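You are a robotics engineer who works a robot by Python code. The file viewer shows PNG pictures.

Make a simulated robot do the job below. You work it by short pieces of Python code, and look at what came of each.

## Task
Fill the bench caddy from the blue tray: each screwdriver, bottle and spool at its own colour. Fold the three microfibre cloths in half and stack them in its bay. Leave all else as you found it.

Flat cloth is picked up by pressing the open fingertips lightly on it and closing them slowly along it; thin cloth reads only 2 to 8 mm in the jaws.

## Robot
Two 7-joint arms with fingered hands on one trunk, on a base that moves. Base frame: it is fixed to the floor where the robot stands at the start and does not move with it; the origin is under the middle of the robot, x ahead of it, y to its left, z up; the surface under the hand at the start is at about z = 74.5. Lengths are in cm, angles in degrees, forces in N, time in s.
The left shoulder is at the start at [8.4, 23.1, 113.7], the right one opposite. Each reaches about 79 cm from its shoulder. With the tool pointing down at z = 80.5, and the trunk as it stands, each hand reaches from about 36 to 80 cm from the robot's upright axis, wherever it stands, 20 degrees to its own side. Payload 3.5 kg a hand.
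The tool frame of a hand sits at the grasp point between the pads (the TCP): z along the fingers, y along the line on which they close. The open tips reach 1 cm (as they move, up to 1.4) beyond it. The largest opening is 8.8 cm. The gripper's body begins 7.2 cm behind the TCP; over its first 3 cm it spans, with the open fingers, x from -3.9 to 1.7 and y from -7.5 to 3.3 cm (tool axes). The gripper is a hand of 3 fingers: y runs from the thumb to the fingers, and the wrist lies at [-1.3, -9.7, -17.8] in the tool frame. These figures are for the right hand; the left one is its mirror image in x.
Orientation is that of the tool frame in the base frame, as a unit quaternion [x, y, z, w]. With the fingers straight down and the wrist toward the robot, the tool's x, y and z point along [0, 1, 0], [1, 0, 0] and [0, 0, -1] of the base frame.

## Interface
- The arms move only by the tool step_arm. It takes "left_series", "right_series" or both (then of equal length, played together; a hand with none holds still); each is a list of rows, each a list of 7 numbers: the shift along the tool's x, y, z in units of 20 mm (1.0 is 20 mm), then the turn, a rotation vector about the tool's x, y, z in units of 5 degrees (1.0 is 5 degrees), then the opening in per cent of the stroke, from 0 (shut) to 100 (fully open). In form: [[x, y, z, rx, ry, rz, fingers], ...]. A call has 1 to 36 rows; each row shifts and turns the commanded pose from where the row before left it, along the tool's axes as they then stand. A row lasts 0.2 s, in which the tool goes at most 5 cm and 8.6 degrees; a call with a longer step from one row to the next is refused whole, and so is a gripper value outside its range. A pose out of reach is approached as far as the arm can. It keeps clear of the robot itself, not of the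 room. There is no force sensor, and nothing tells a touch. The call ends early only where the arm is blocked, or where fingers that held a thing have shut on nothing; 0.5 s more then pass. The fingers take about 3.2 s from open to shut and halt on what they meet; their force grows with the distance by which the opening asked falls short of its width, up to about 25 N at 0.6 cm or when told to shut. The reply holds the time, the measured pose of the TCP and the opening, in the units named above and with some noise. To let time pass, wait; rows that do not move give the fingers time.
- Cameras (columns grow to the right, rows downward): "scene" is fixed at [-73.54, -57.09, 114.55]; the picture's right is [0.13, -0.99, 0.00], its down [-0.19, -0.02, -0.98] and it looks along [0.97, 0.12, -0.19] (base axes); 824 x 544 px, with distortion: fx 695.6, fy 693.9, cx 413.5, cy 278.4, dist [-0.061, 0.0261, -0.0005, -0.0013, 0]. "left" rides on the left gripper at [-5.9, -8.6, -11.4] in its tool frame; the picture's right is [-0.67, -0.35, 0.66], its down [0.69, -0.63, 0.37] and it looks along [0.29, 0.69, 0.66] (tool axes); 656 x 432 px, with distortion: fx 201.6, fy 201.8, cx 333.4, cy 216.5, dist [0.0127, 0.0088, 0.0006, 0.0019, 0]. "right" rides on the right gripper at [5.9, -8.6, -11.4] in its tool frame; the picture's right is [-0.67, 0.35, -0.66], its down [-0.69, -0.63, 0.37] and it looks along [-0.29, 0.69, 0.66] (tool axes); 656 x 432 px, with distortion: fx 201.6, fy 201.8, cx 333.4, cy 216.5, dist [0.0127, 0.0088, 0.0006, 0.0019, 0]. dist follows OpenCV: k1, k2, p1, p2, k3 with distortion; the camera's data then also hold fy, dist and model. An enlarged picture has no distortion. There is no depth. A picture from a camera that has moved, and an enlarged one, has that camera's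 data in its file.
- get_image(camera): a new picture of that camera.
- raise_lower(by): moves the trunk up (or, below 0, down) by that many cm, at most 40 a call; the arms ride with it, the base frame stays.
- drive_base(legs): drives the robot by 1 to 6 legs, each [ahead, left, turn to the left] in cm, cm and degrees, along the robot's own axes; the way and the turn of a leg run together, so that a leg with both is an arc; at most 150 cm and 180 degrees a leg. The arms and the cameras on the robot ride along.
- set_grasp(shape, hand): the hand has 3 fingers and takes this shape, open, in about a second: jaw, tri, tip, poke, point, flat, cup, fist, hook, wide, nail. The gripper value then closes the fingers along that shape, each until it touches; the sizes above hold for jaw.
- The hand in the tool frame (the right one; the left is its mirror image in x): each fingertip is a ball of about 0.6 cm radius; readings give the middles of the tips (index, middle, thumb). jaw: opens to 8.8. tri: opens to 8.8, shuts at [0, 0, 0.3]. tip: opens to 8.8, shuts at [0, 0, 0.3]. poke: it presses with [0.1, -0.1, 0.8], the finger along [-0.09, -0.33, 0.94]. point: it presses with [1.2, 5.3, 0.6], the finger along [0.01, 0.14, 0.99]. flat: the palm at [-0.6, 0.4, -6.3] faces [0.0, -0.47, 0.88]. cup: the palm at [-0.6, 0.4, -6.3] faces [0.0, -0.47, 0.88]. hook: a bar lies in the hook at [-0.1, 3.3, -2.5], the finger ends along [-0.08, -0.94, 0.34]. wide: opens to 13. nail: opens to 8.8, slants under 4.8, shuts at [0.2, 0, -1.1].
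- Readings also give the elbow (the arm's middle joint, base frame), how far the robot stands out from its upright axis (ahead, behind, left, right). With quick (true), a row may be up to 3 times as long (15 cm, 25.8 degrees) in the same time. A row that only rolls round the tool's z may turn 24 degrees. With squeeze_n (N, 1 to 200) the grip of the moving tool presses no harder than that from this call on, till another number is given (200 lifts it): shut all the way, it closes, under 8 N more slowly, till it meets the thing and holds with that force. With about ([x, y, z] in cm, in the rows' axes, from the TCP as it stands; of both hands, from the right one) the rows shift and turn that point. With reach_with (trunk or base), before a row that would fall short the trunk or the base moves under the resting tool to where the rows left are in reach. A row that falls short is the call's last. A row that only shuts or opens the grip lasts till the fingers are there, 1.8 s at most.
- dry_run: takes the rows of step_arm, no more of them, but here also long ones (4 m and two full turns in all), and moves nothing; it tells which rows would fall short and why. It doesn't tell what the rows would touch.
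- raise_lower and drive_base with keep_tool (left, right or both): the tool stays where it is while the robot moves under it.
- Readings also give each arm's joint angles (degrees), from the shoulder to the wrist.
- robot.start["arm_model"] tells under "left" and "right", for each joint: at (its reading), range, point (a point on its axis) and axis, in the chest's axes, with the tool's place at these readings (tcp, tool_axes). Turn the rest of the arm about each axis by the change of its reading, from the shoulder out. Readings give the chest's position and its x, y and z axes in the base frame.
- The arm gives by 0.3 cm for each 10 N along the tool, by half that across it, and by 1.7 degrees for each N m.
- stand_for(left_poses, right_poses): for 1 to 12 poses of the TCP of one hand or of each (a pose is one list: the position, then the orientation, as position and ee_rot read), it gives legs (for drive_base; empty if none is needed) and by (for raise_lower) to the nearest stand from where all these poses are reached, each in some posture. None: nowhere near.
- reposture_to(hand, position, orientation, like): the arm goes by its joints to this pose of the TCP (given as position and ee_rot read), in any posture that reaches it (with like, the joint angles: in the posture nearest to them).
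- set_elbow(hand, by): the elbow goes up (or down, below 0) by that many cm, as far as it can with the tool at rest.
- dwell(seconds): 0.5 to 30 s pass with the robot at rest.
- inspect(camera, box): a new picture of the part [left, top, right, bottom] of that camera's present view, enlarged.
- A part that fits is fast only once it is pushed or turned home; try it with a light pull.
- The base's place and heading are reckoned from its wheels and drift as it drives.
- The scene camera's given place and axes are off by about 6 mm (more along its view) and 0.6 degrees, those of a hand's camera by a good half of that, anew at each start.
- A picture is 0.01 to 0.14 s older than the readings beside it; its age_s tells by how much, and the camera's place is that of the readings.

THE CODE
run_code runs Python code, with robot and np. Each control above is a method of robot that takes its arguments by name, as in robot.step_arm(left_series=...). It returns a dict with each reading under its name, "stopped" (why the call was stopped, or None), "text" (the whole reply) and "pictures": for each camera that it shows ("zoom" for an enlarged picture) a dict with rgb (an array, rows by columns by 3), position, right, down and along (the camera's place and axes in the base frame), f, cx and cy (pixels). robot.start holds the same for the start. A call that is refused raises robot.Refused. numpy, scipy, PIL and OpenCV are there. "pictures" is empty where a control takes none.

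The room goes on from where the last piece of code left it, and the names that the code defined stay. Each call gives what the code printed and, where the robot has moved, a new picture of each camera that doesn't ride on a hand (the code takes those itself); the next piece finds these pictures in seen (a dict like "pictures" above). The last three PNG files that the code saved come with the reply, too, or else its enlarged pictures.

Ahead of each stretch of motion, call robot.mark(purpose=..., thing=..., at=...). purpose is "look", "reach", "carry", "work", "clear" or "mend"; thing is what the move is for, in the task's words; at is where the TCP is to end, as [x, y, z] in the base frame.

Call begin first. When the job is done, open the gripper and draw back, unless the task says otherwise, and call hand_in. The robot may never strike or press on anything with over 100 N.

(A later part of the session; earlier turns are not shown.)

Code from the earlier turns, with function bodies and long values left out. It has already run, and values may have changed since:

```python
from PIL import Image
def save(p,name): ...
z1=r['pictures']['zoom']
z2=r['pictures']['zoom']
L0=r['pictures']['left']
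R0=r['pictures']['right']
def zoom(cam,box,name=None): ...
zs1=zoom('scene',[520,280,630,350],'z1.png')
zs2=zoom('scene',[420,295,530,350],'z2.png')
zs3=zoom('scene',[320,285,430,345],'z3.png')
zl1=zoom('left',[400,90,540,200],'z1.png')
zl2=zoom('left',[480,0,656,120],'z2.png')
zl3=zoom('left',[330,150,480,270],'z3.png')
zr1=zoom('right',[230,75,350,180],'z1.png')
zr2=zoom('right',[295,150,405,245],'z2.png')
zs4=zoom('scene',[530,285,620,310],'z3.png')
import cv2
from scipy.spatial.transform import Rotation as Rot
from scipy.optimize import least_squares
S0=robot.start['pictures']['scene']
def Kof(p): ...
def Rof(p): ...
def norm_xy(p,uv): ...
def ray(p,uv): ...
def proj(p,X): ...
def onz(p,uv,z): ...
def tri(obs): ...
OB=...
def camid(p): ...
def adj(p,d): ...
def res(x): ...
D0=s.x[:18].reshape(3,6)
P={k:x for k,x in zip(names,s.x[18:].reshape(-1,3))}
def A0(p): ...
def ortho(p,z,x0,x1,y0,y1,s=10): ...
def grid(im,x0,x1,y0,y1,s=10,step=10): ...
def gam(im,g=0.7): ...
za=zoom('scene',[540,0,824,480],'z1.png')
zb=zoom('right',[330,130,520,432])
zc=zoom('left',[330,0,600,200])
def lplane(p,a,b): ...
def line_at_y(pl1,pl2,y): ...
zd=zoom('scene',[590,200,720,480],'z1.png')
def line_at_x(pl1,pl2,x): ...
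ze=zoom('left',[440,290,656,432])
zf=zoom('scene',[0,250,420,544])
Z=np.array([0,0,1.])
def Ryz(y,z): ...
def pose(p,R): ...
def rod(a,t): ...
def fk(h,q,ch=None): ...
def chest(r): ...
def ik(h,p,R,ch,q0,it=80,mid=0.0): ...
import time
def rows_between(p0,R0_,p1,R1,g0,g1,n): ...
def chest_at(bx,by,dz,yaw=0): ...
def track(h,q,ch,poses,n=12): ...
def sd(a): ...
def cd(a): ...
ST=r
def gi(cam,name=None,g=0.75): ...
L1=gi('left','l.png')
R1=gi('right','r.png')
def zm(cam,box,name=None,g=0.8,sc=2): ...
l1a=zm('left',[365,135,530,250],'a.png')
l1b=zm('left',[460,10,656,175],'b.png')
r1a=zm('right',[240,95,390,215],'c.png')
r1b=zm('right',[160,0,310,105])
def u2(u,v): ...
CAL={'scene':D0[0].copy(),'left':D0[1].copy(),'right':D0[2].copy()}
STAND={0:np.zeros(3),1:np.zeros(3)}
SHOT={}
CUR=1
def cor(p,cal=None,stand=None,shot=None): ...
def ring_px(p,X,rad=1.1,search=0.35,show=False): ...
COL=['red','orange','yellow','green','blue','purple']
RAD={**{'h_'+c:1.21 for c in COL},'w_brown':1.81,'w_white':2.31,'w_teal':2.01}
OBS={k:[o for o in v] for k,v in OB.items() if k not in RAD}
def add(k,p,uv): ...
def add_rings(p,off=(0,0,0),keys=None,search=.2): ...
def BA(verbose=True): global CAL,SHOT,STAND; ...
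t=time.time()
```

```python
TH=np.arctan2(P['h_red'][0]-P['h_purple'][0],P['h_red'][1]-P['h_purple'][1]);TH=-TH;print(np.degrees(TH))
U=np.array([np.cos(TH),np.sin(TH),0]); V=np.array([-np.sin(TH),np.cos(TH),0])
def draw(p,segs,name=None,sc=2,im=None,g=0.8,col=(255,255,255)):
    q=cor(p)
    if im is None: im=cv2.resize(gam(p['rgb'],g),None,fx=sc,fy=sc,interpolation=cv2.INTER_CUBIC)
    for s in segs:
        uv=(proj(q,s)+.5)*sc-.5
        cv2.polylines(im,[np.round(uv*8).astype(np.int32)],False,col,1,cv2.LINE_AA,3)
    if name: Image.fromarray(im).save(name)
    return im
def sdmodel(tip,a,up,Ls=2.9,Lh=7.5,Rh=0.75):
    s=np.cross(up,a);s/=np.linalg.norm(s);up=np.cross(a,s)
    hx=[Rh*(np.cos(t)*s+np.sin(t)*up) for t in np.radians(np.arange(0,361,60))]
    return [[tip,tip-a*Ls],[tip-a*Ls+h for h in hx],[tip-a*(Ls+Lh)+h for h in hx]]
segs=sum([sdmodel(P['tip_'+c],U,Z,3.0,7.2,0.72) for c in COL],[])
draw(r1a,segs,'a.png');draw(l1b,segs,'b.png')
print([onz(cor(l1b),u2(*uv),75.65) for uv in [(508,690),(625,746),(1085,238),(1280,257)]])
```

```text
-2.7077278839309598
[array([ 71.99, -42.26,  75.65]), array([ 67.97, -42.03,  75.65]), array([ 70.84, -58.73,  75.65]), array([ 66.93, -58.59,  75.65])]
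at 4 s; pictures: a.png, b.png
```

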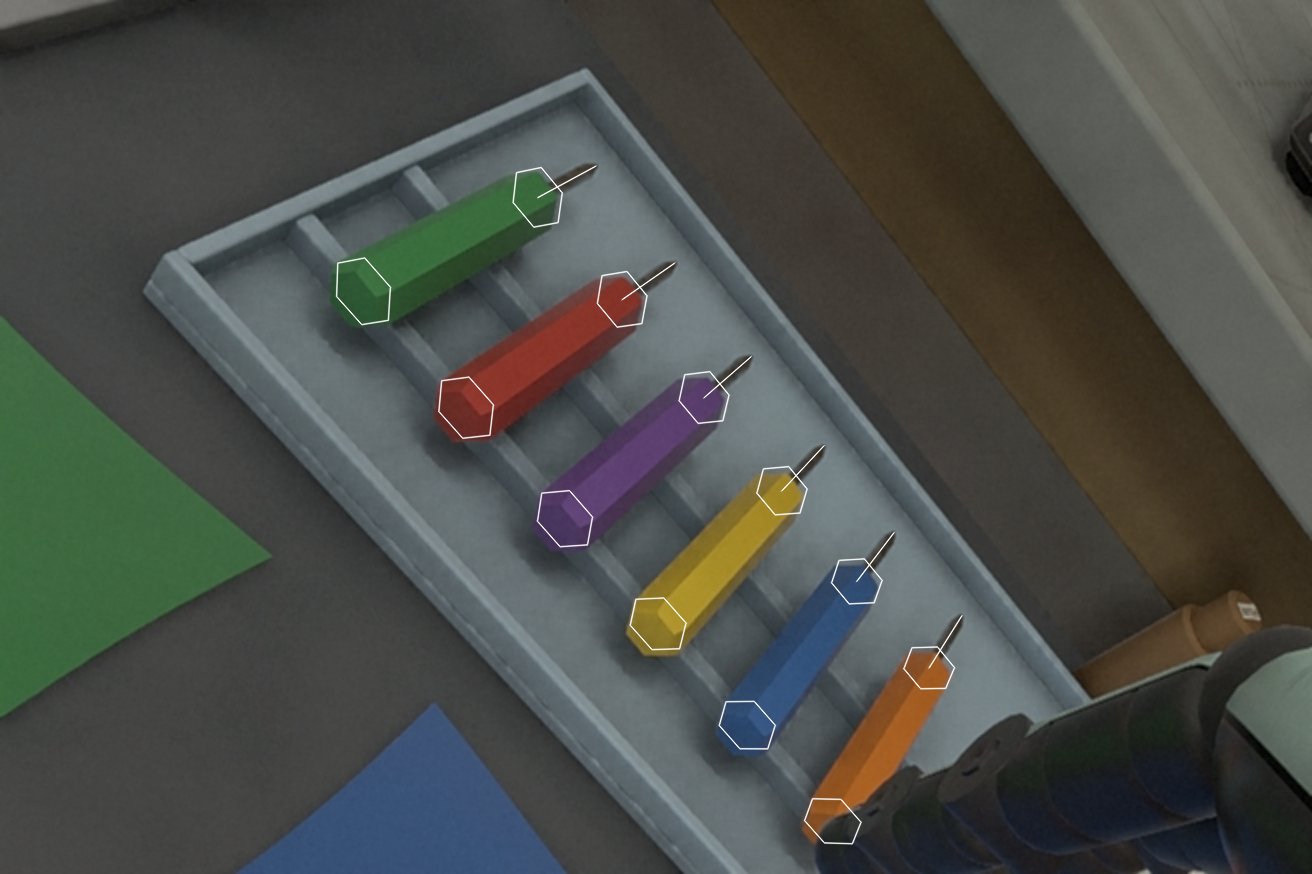

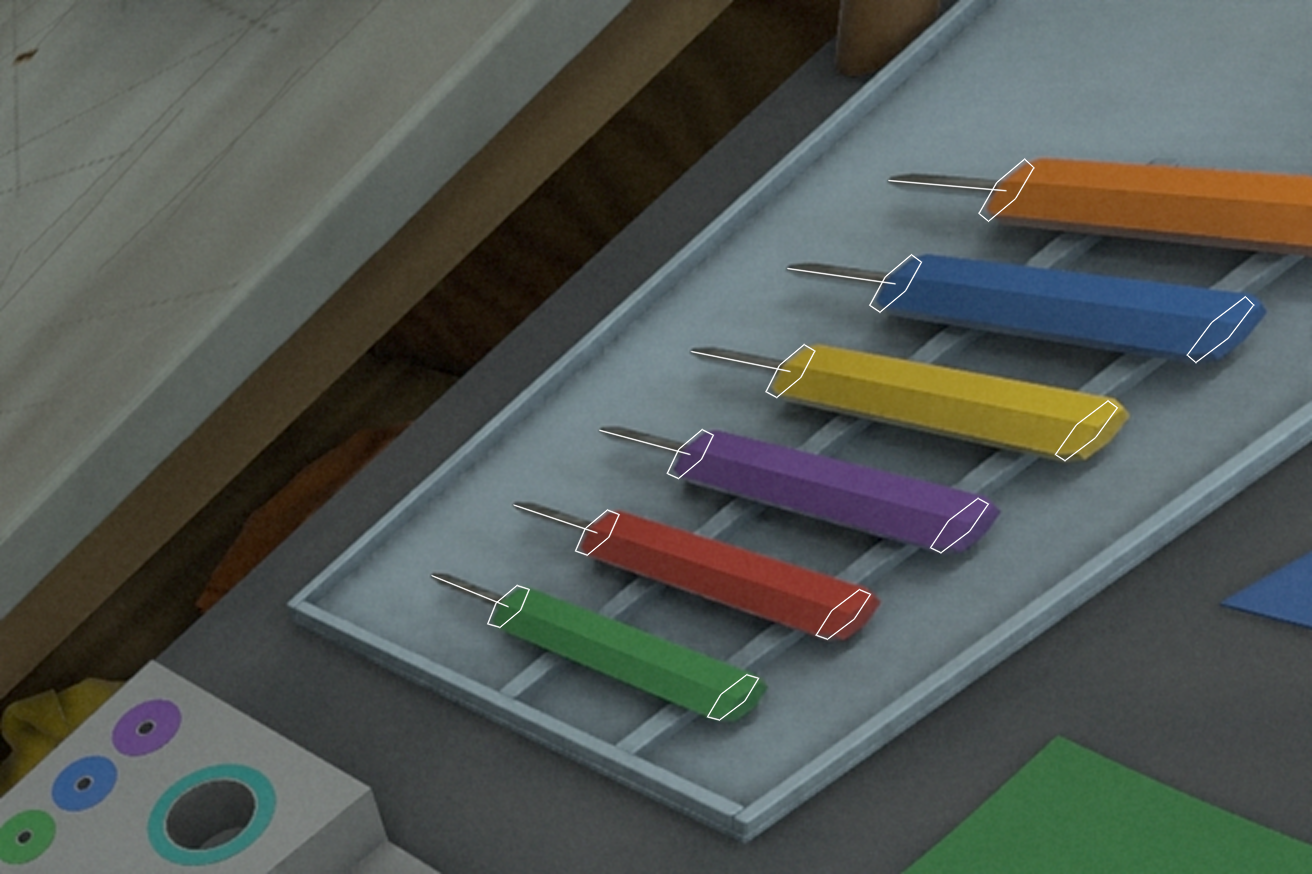

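```python
def cur(h,r=None):
    r=r or ST
    return np.array(r[h+'_position'],float),Rot.from_quat(r[h+'_ee_rot']).as_matrix()
CMD={h:(*cur(h),100.) for h in('left','right')}
def path(start,wps,k=1.6):
    # wps: (p,R,g[,v[,w]])
    pts=[start[:3]];ts=[0.]
    for wp in wps:
        p0,R0_,g0=pts[-1];p1=p0 if wp[0] is None else np.array(wp[0],float);R1_=R0_ if wp[1] is None else wp[1];g1=g0 if wp[2] is None else wp[2]
        v=wp[3] if len(wp)>3 else 3.0; w=wp[4] if len(wp)>4 else 7.0
        c=max(np.linalg.norm(p1-p0)/v,np.degrees(Rot.from_matrix(R0_.T@R1_).magnitude())/w,abs(g1-g0)/6.2,0.05)
        pts.append((p1,R1_,g1));ts.append(ts[-1]+c)
    n=int(np.ceil(ts[-1]+2*k-0.6));n=max(n,1);ts=np.array(ts)*max(n-2*k,ts[-1])/ts[-1] if n>2*k else np.array(ts)
    T=ts[-1]+2*k
    from scipy.spatial.transform import Slerp
    sl=Slerp(ts,Rot.from_matrix([a[1] for a in pts]));PP=np.array([np.r_[a[0],a[2]] for a in pts])
    off=np.linspace(-k,k,41);wt=1-np.abs(off)/k+1e-9;wt/=wt.sum();out=[]
    for i in range(1,n+1):
        t=np.clip(i*T/n-k+off,0,ts[-1]);x=np.array([np.interp(t,ts,PP[:,j])@wt for j in range(4)])
        out.append((x[:3],sl(t).mean(wt).as_matrix(),x[3]))
    return out
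def torows(start,seq):
    pc,Rc=start[0],start[1];rows=[]
    for p,R,g in seq:
        rows.append([float(a) for a in list(Rc.T@(p-pc)/2)+list(np.degrees(Rot.from_matrix(Rc.T@R).as_rotvec())/5)+[np.clip(g,0,100)]]);pc,Rc=p,R
    return rows
def brief(r,hs=('left','right')):
    s='t=%.1f stopped=%s'%(r['time'],r['stopped'])
    for h in hs:
        p,R=cur(h,r);e=np.degrees(Rot.from_matrix(R@CMD[h][1].T).as_rotvec())
        s+='\n %s p=%s err=%s rot=%s w=%.2f q=%s elbow=%s'%(h,p,p-CMD[h][0],e,r[h+'_width'],np.round(r[h+'_joint angles']),r[h+'_elbow'])
    print(s,'\n chest',r['chest position'])
def play(seqs,**kw):
    global ST
    n=max(len(s) for s in seqs.values());seqs={h:s+[s[-1]]*(n-len(s)) for h,s in seqs.items()}
    nch=int(np.ceil(n/36));cuts=[round(i*n/nch) for i in range(nch+1)]
    for a,b in zip(cuts[:-1],cuts[1:]):
        r=robot.step_arm(**{h+'_series':torows(CMD[h],s[a:b]) for h,s in seqs.items()},**kw);ST=r
        for h,s in seqs.items(): CMD[h]=s[b-1]
        if r['stopped']:
            print('STOPPED',r['text'])
            for h in seqs: CMD[h]=(*cur(h),CMD[h][2])
            break
    brief(r,list(seqs));return r
def go(left=None,right=None,k=1.6,**kw):
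    return play({h:path(CMD[h],w,k) for h,w in(('left',left),('right',right)) if w},**kw)
def dry(h,wps):
    seq=[];s=CMD[h]
    p0,R0_=s[0],s[1]
    for wp in wps:
        p1=np.array(wp[0],float) if wp[0] is not None else p0;R1_=wp[1] if wp[1] is not None else R0_
        seq.append((p1,R1_,50));p0,R0_=p1,R1_
    r=robot.dry_run(**{h+'_series':torows(s,seq)});print(h,r['text']);return r
def Rz(a): return Rot.from_euler('z',a,degrees=True).as_matrix()
RD=Ryz(U,-Z)
AL=62
Rp=Ryz(V,U*cd(AL)-Z*sd(AL)); 
def Rins(yaw): return Rz(yaw)@Ryz(U,V*sd(AL)-Z*cd(AL))
GT=np.array([-0.1,-0.05,0.33])
def gpose(c): 
    t=P['tip_'+c].copy();t[2]=76.36;return t-U*7.2-Rp@GT
print(gpose('red'))
dry('left',[([74,-9,84],Rz(-33)@RD)])
for yaw in (0,-20):
    dry('right',[(gpose('red')+Z*3,Rp),(gpose('red'),Rp),(gpose('red')+Z*6,Rp),(P['h_red']+Z*8.5,Rins(yaw)),(P['h_red']+Z*4.2,Rins(yaw))])
    track('right',np.array(ST['right_joint angles']),chest(ST),[(gpose('red'),Rp),(P['h_red']+Z*8.5,Rins(yaw)),(gpose('orange'),Rp),(P['h_orange']+Z*8.5,Rins(yaw))])
```

```text
[ 69.35 -47.07  76.6 ]
left every row is in reach
left fingertips at the last pose, as now bent (base frame): [[77.8, -12.3, 83.7], [78.7, -11.2, 83.6], [70.0, -6.1, 83.8]]
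right every row is in reach
right fingertips at the last pose, as now bent (base frame): [[84.7, -20.7, 83.0], [84.8, -21.3, 81.7], [74.8, -20.5, 82.6]]
   [ 69.35 -47.07  76.6 ] err 0.0 q [ 72.  92. -68.  99. 143. -42. -86.] elbow [ 36. -65. 102.] miny -66 wrist [ 62. -56.  93.] trav 118.0
   [ 79.7  -20.89  87.01] err 0.0 q [107.  64. -99.  92. 162.   1.   9.] elbow [ 49. -54. 105.] miny -64 wrist [ 69. -37.  94.] trav 95.0
   [ 68.79 -59.09  76.6 ] err 0.0 q [  55.   93.  -51.   79.  161.  -62. -102.] elbow [ 34. -66. 101.] miny -66 wrist [ 61. -68.  93.] trav 111.0
   [ 79.58 -23.69  87.02] err 0.0 q [103.  68. -94.  92. 154.  -3.  16.] elbow [ 48. -56. 104.] miny -66 wrist [ 69. -40.  94.] trav 118.0
right every row is in reach
right fingertips at the last pose, as now bent (base frame): [[84.5, -22.4, 83.0], [84.3, -22.9, 81.7], [75.2, -18.8, 82.6]]
   [ 69.35 -47.07  76.6 ] err 0.0 q [ 72.  92. -68.  99. 143. -42. -86.] elbow [ 36. -65. 102.] miny -66 wrist [ 62. -56.  93.] trav 118.0
   [ 79.7  -20.89  87.01] err 0.0 q [ 129.   56. -129.  104.  162.   37.   18.] elbow [ 50. -49. 113.] miny -65 wrist [ 64. -32.  94.] trav 105.0
   [ 68.79 -59.09  76.6 ] err 0.0 q [ 37.  84. -20.  78. 146. -73. -88.] elbow [ 33. -66.  96.] miny -66 wrist [ 61. -68.  93.] trav 116.0
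   [ 79.58 -23.69  87.02] err 0.0 q [ 130.   60. -131.  105.  157.   34.   22.] elbow [ 49. -51. 113.] miny -66 wrist [ 64. -35.  94.] trav 128.0
at 4 s; pictures: scene
```

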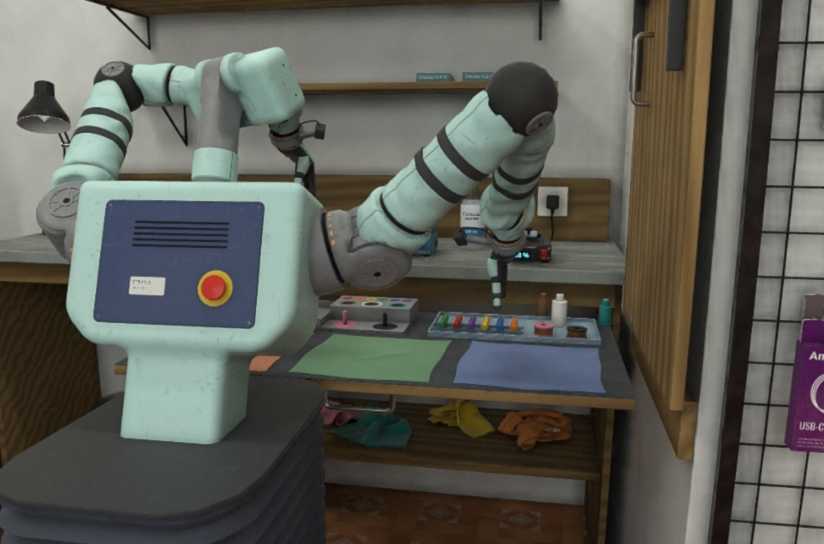

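```python
robot.mark(purpose='reach',thing='red screwdriver',at=[float(a) for a in gpose('red')])
r=go(left=[([74,-9,84.5],Rz(-33)@RD,100)],right=[(gpose('red')+Z*2.6-U*1.0,Rp,21)])
print(r['right_fingertips'])
L2=gi('left','l.png');R2=gi('right','r.png')
```

```text
t=8.2 stopped=None
 left p=[74.06 -8.98 84.44] err=[ 0.06  0.02 -0.06] rot=[-0.05  0.1   0.12] w=8.77 q=[109.  55. -82.  98.  93. -62.  55.] elbow=[52.1, 22.5, 105.3]
 right p=[ 68.47 -47.03  79.18] err=[ 0.12 -0.   -0.02] rot=[ 0.33 -0.02 -0.04] w=1.89 q=[ 75.  97. -69. 104. 144. -42. -83.] elbow=[34.4, -65.4, 104.3] 
 chest [19.08, -13.67, 100.2]
[[0.54, 1.58, 0.28], [-0.89, 1.63, 0.28], [0.04, -1.76, 0.4]]
at 8 s; pictures: scene, l.png, r.png
```

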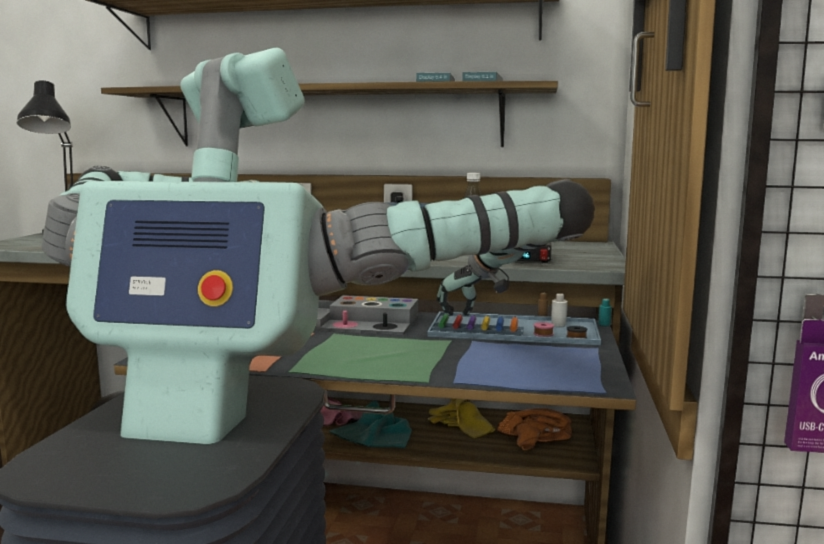

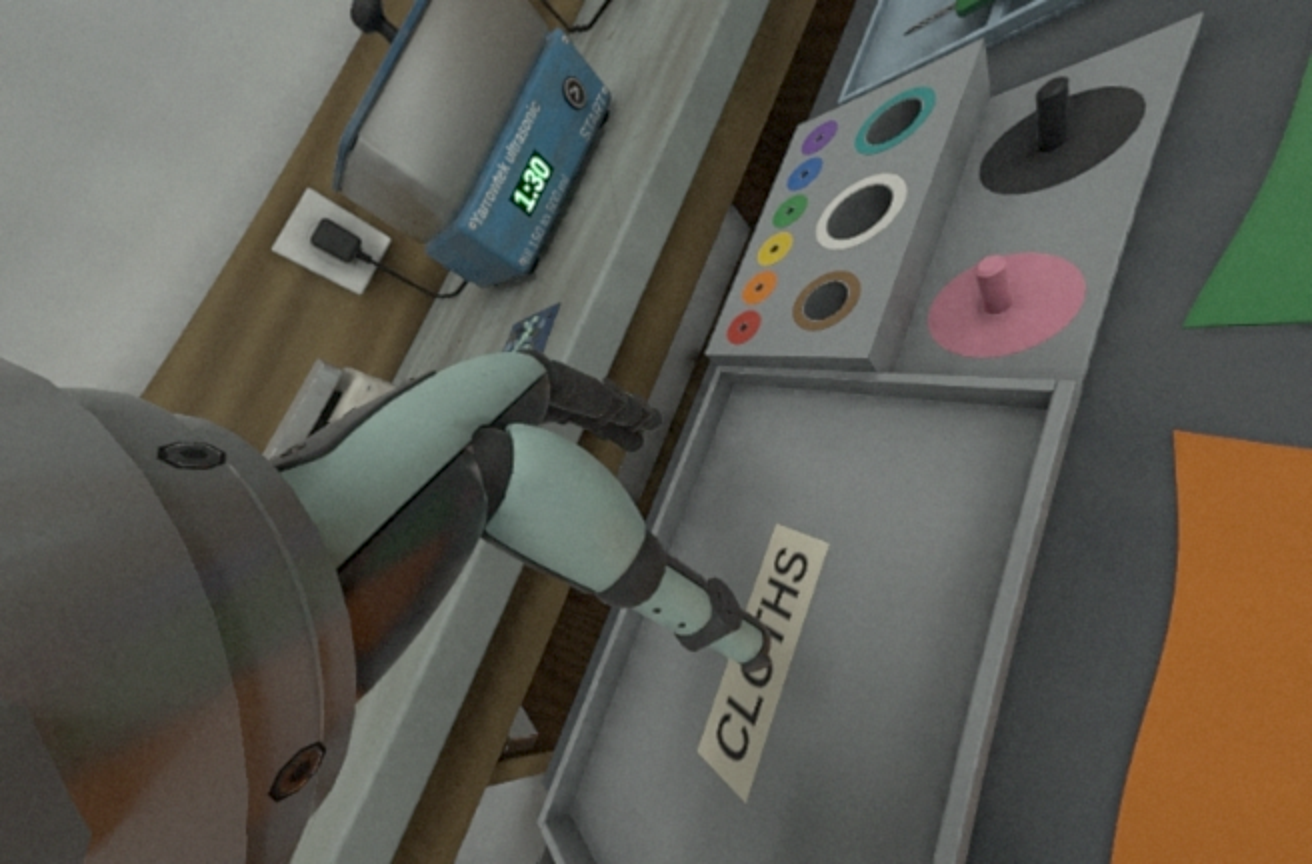

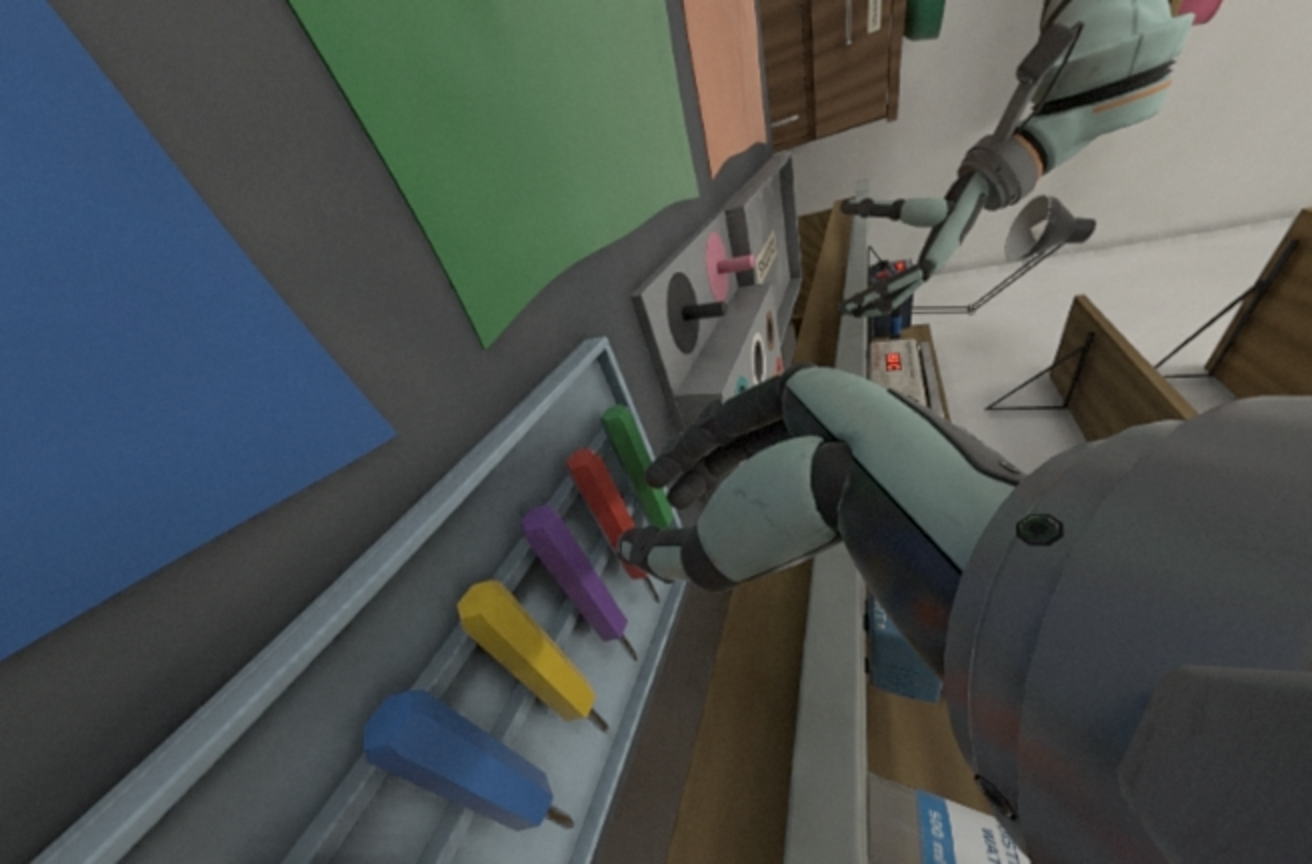

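```python
def tag(shot,*ps):
    for p in ps:
        p['shot']=shot;p['stand']=CUR
L2['cam']='left';R2['cam']='right'
s2=zm('scene',[415,270,525,342],'a.png',sc=1);tag('S',s2)
r2a=zm('right',[170,160,400,432],'b.png');tag('R2',R2,r2a)
l2a=zm('left',[345,0,610,195],'c.png');tag('L2',L2,l2a)
def tipsw(h,r=None):
    r=r or ST;p,R=cur(h,r);return np.array(r[h+'_fingertips'])@R.T+p
def circ(c,rad,n=Z,m=24):
    n=np.array(n,float);a=np.cross(n,[1,.3,.1]);a/=np.linalg.norm(a);b=np.cross(n,a);b/=np.linalg.norm(b)
    return [np.array(c)+rad*(np.cos(t)*a+np.sin(t)*b) for t in np.linspace(0,2*np.pi,m+1)]
def balls(p,h,r=None): return [circ(t,0.6,t-cor(p)['position']) for t in tipsw(h,r)]
segs=sum([sdmodel(P['tip_'+c]*[1,1,0]+Z*76.35,U,Z,3.0,7.5,0.75) for c in COL],[])
draw(s2,segs+balls(s2,'right'),'a.png');draw(r2a,segs+balls(r2a,'right'),'b.png')
```

```text
at 8 s; pictures: c.png, a.png, b.png
```

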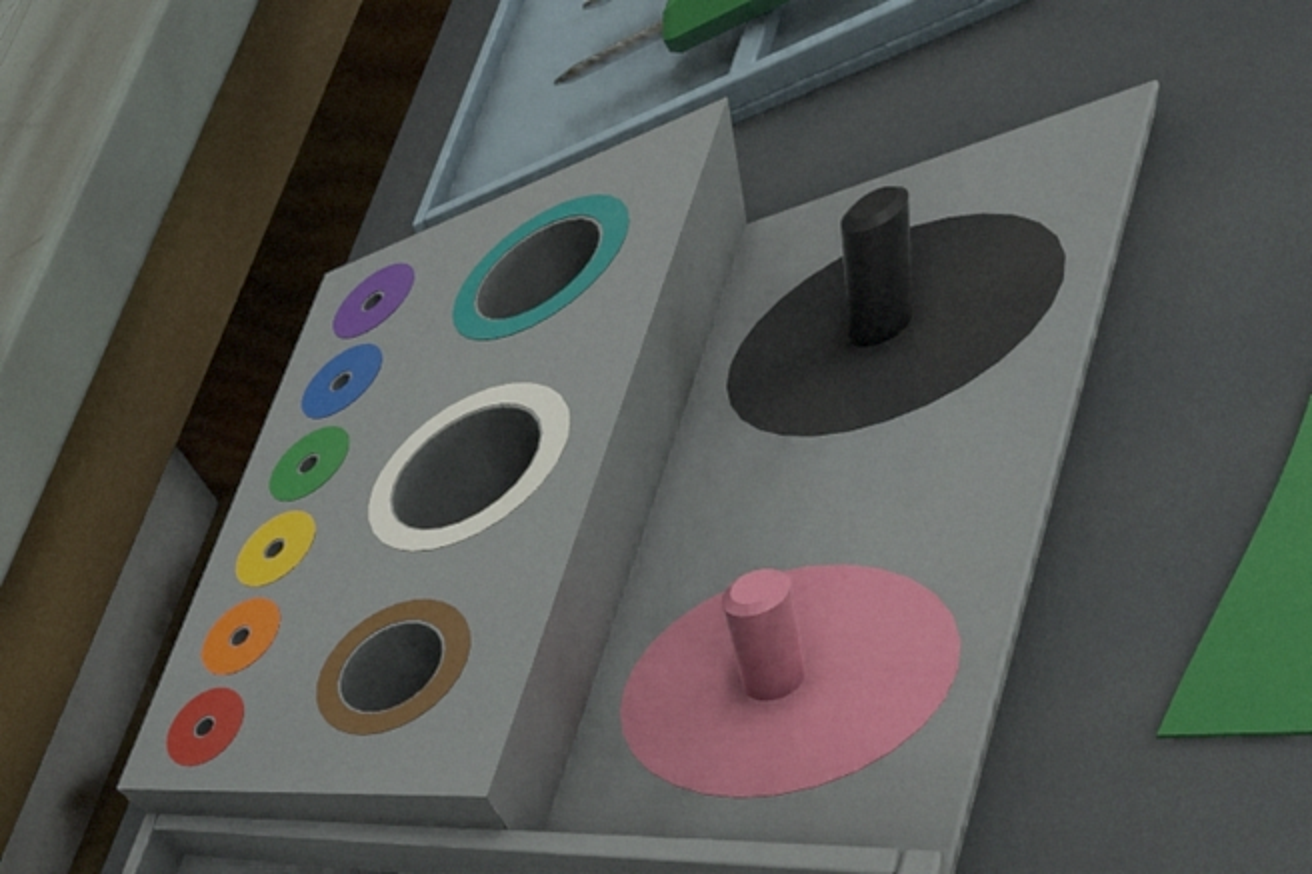

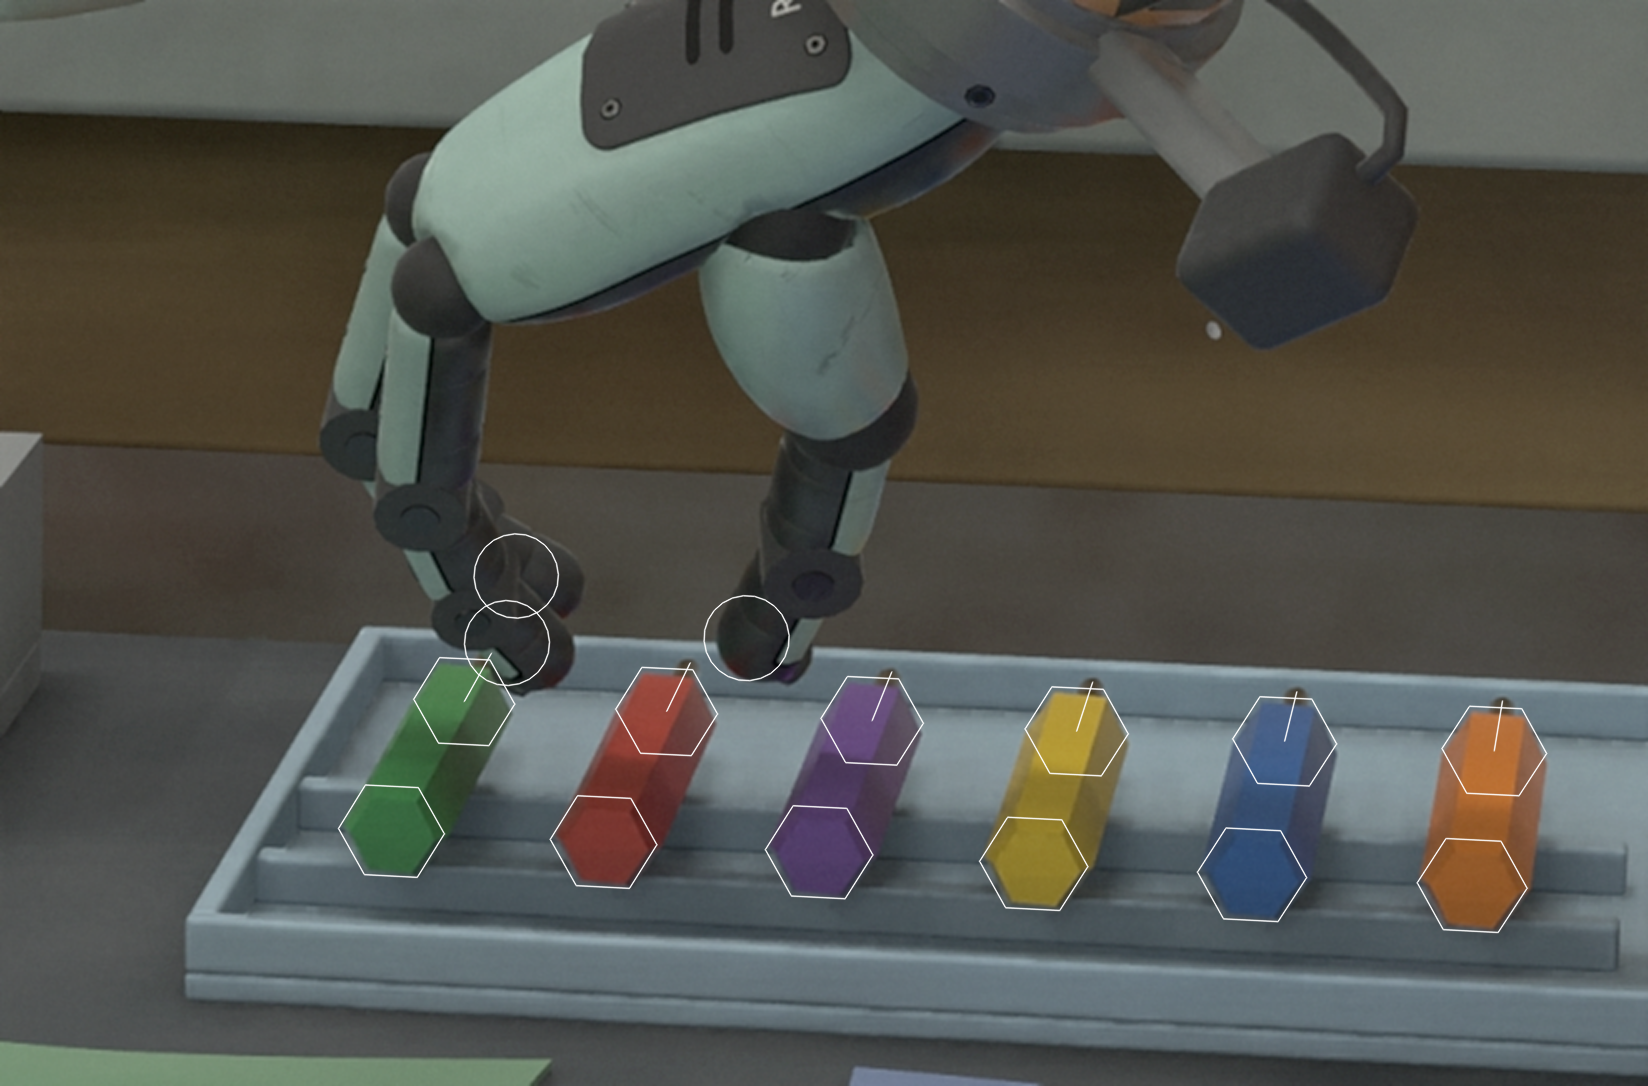

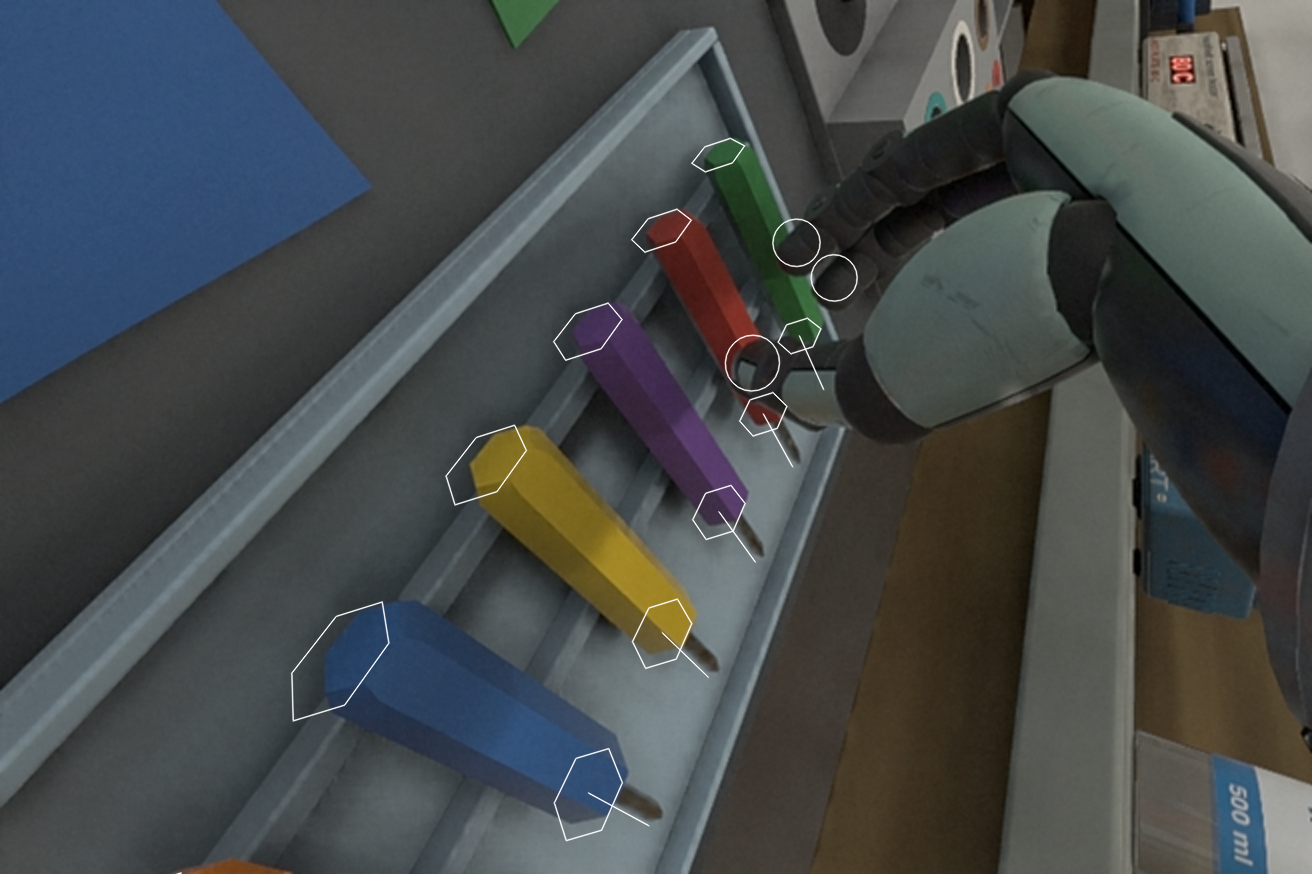

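```python
add_rings(l2a,search=.3)
for k,uv in dict(blk_br=(324,273),blk_fr=(727,99),blk_bl=(119,788),blk_fl=(489,796),base_fr=(1156,80),peg_pink=(761,590),peg_black=(878,205),tip_green=(554,82),g_far_l=(1158,735)).items(): add(k,l2a,u2(*uv))
for k,uv in dict(tip_red=(799,463),tip_purple=(762,555),tip_yellow=(717,669),tip_blue=(661,813),g_far_r=(515,47),b_far_l=(371,187),tray_fl=(714,28)).items(): add(k,r2a,u2(*uv))
for k,uv in dict(peg_pink=(753,263),peg_black=(723,308),g_far_l=(697,196),base_fr=(638,292)).items(): add(k,R2,u2(*uv))
for k,uv in dict(tip_red=(686,667),tip_purple=(889,676),tip_yellow=(1092,686),tip_blue=(1297,695),tip_orange=(1502,705)).items(): add(k,s2,u2(*uv))
BA()
for k in P: print(k,P[k])
print(tipsw('right'))
segs=sum([sdmodel(P['tip_'+c],U,Z,3.0,7.5,0.72) for c in COL],[])
draw(s2,segs+balls(s2,'right'),'a.png');draw(r2a,segs+balls(r2a,'right'),'b.png')
```

```text
rms 0.9786429045700938 max 12.524280392314216
{'scene': array([-0.22,  0.39, -0.47, -0.28, -0.4 , -0.34]), 'left': array([-0.07, -0.12,  0.12, -0.2 ,  0.05, -0.02]), 'right': array([-0.17, -0.23, -0.66, -0.35,  0.07, -0.31])} {0: array([-0.19,  0.23,  0.07]), 1: array([0., 0., 0.])}
{'L0': array([ 0.01,  0.  ,  0.  , -0.02, -0.  ,  0.04]), 'L1': array([ 0.  , -0.02, -0.01,  0.03, -0.  , -0.03]), 'L2': array([-0.01,  0.01,  0.01, -0.03,  0.01, -0.01]), 'R0': array([-0.01,  0.  ,  0.01, -0.05, -0.01, -0.06]), 'R1': array([-0.  , -0.  , -0.01,  0.01, -0.  ,  0.01]), 'R2': array([ 0.01, -0.01, -0.01,  0.01,  0.02,  0.02])}
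h_red [ 79.51 -20.75  78.67]
h_orange [ 79.38 -23.54  78.68]
h_yellow [ 79.26 -26.33  78.69]
h_green [ 79.13 -29.13  78.68]
h_blue [ 79.   -31.92  78.68]
h_purple [ 78.88 -34.72  78.68]
w_brown [ 74.65 -21.93  78.67]
w_white [ 74.41 -27.42  78.68]
w_teal [ 74.14 -33.31  78.67]
blk_fl [ 71.53 -18.54  78.66]
blk_fr [ 70.8  -36.46  78.66]
blk_br [ 81.06 -36.93  78.67]
blk_bl [ 81.79 -18.99  78.67]
base_fr [ 64.13 -36.16  75.3 ]
peg_pink [ 67.93 -22.84  78.38]
peg_black [ 67.54 -31.62  78.34]
tray_bl [ 80.74 -41.97  75.87]
tray_fl [ 63.92 -41.2   75.81]
g_far_r [ 61.23 -46.46  74.79]
b_far_l [ 61.49 -50.57  74.79]
g_far_l [ 62.78 -21.61  74.73]
o_far_r [ 62.61 -17.5   74.74]
tip_green [ 76.77 -44.27  76.5 ]
tip_red [ 76.64 -47.25  76.49]
tip_purple [ 76.52 -50.26  76.48]
bay_fr [ 65.06 -18.12  77.14]
bay_fl [66.29 10.68 77.17]
bay_bl [83.15  9.96 77.17]
o_far_l [64.2   7.41 74.61]
tip_yellow [ 76.36 -53.25  76.5 ]
tip_blue [ 76.21 -56.25  76.51]
tip_orange [ 76.1  -59.26  76.5 ]
[[ 68.2  -45.43  78.69]
 [ 69.46 -45.45  79.36]
 [ 68.54 -48.79  78.8 ]]
at 8 s; pictures: a.png, b.png
```

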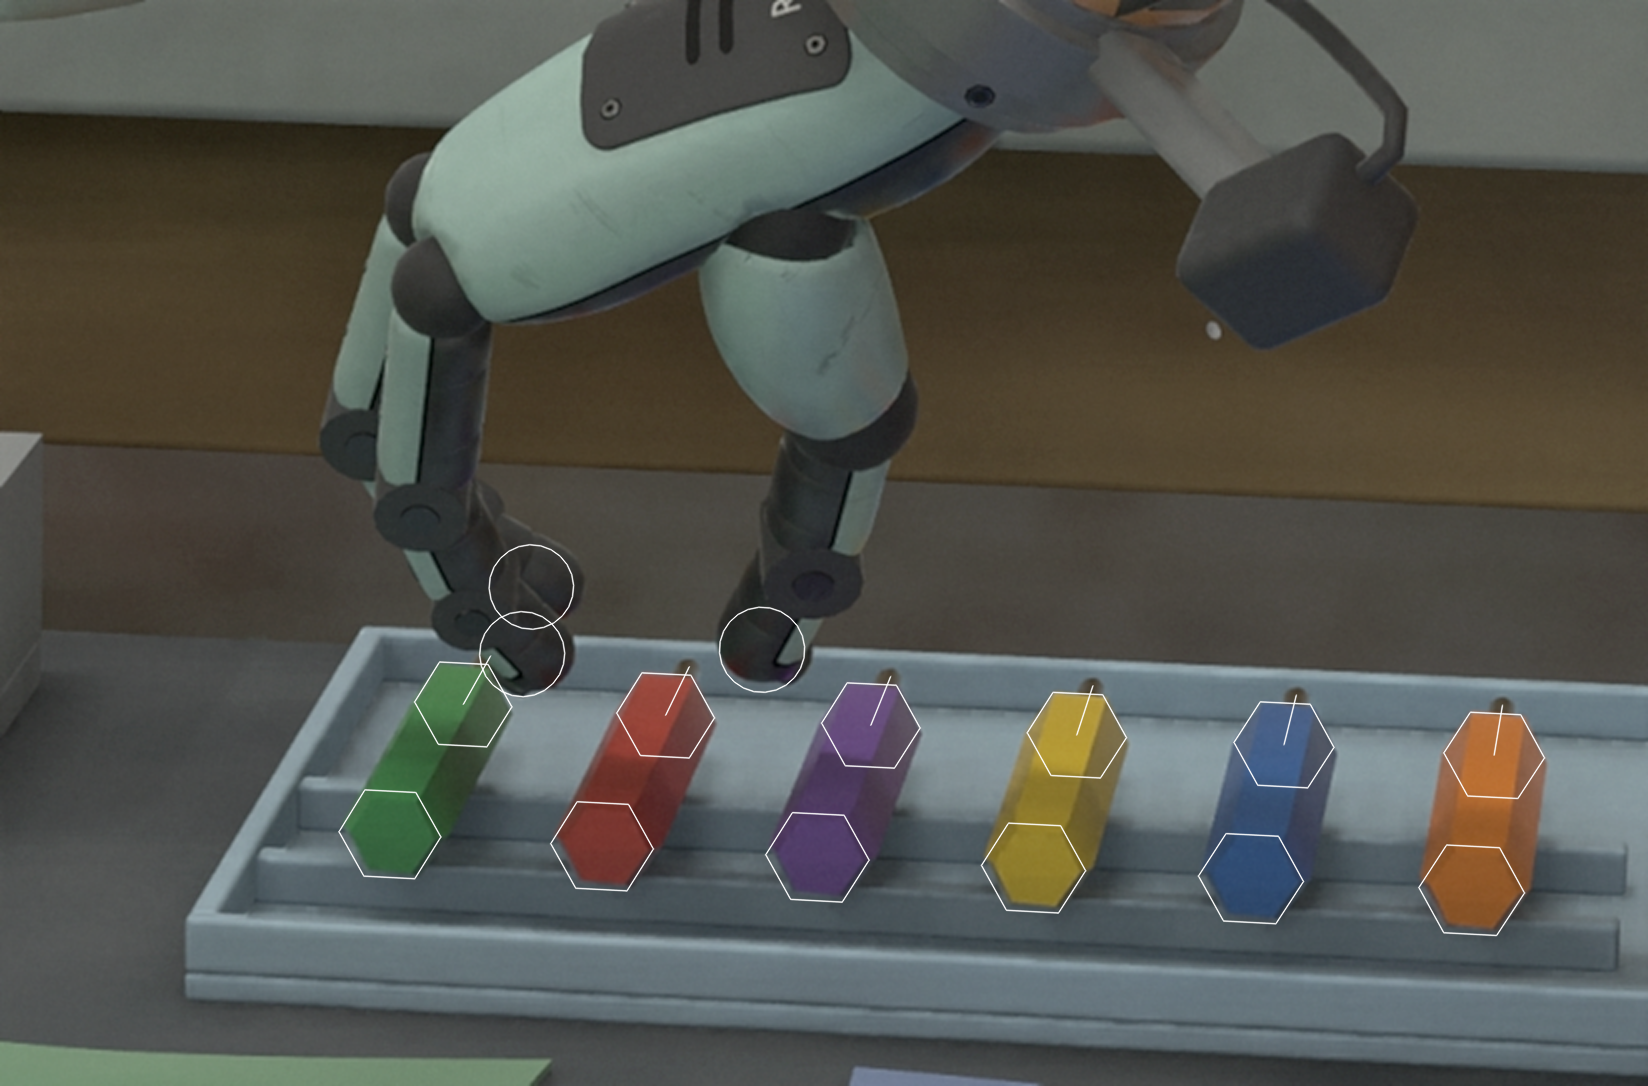

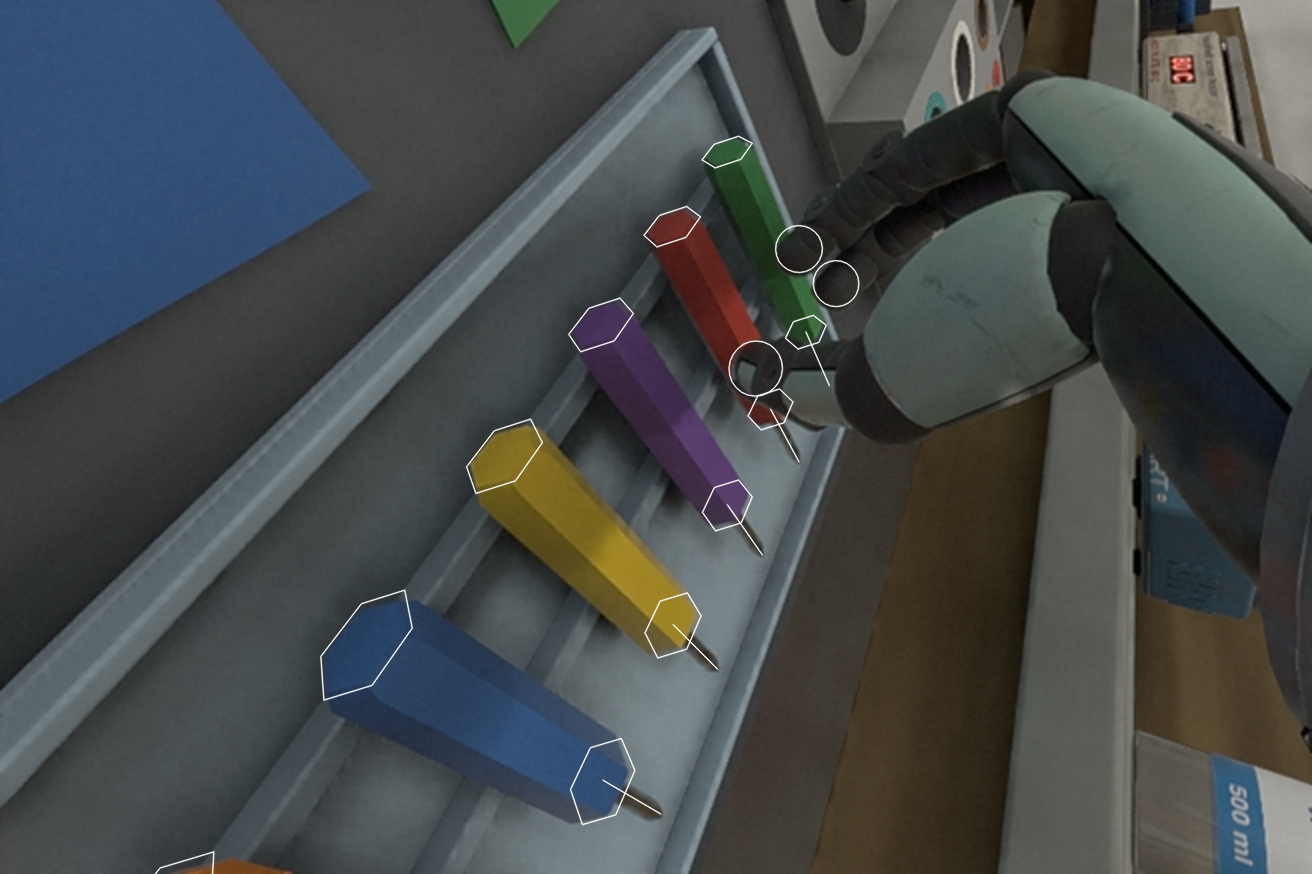

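```python
def Rax(ax,a): return Rot.from_rotvec(np.radians(a)*np.array(ax,float)).as_matrix()
AL=83
def Rpick(roll): return Rax(U,roll)@Ryz(V,U*cd(AL)-Z*sd(AL))
GT=np.array([-0.1,-0.08,0.33]); ZAX=76.44
def gpose(c,R,d=7.2):
    t=P['tip_'+c].copy();t[2]=ZAX;return t-U*d-R@GT
Rp=Rpick(5);g=gpose('red',Rp)
Ri=Rins(-18)
dry('right',[(g+Z*2,Rp),(g,Rp),(g+Z*6,Rp),(P['h_red']+Z*8.5,Ri),(P['h_red']+Z*4.2,Ri)])
robot.mark(purpose='reach',thing='red screwdriver',at=[float(a) for a in g])
r=go(right=[(g+Z*1.9-V*.08,Rp,21),(g+Z*0.2-V*.08,Rp,21,0.7)],k=1.2)
s3=zm('scene',[415,270,525,342]);tag('S',s3)
segs=sum([sdmodel(P['tip_'+c],U,Z,3.0,7.5,0.72) for c in COL],[])
draw(s3,segs,'a.png');print(tipsw('right'))
```

```text
right every row is in reach
right fingertips at the last pose, as now bent (base frame): [[81.1, -20.9, 83.2], [81.2, -21.1, 81.8], [78.1, -19.8, 82.7]]
t=10.1 stopped=None
 right p=[ 69.38 -46.9   76.95] err=[ 0.07  0.03 -0.01] rot=[-0.02 -0.    0.14] w=1.89 q=[ 77.  84. -66.  82. 157. -73. -68.] elbow=[39.9, -63.3, 100.4] 
 chest [19.15, -13.67, 100.12]
[[ 68.95 -45.28  76.74]
 [ 70.4  -45.47  76.87]
 [ 69.31 -48.62  76.4 ]]
at 10 s; pictures: scene, a.png
```

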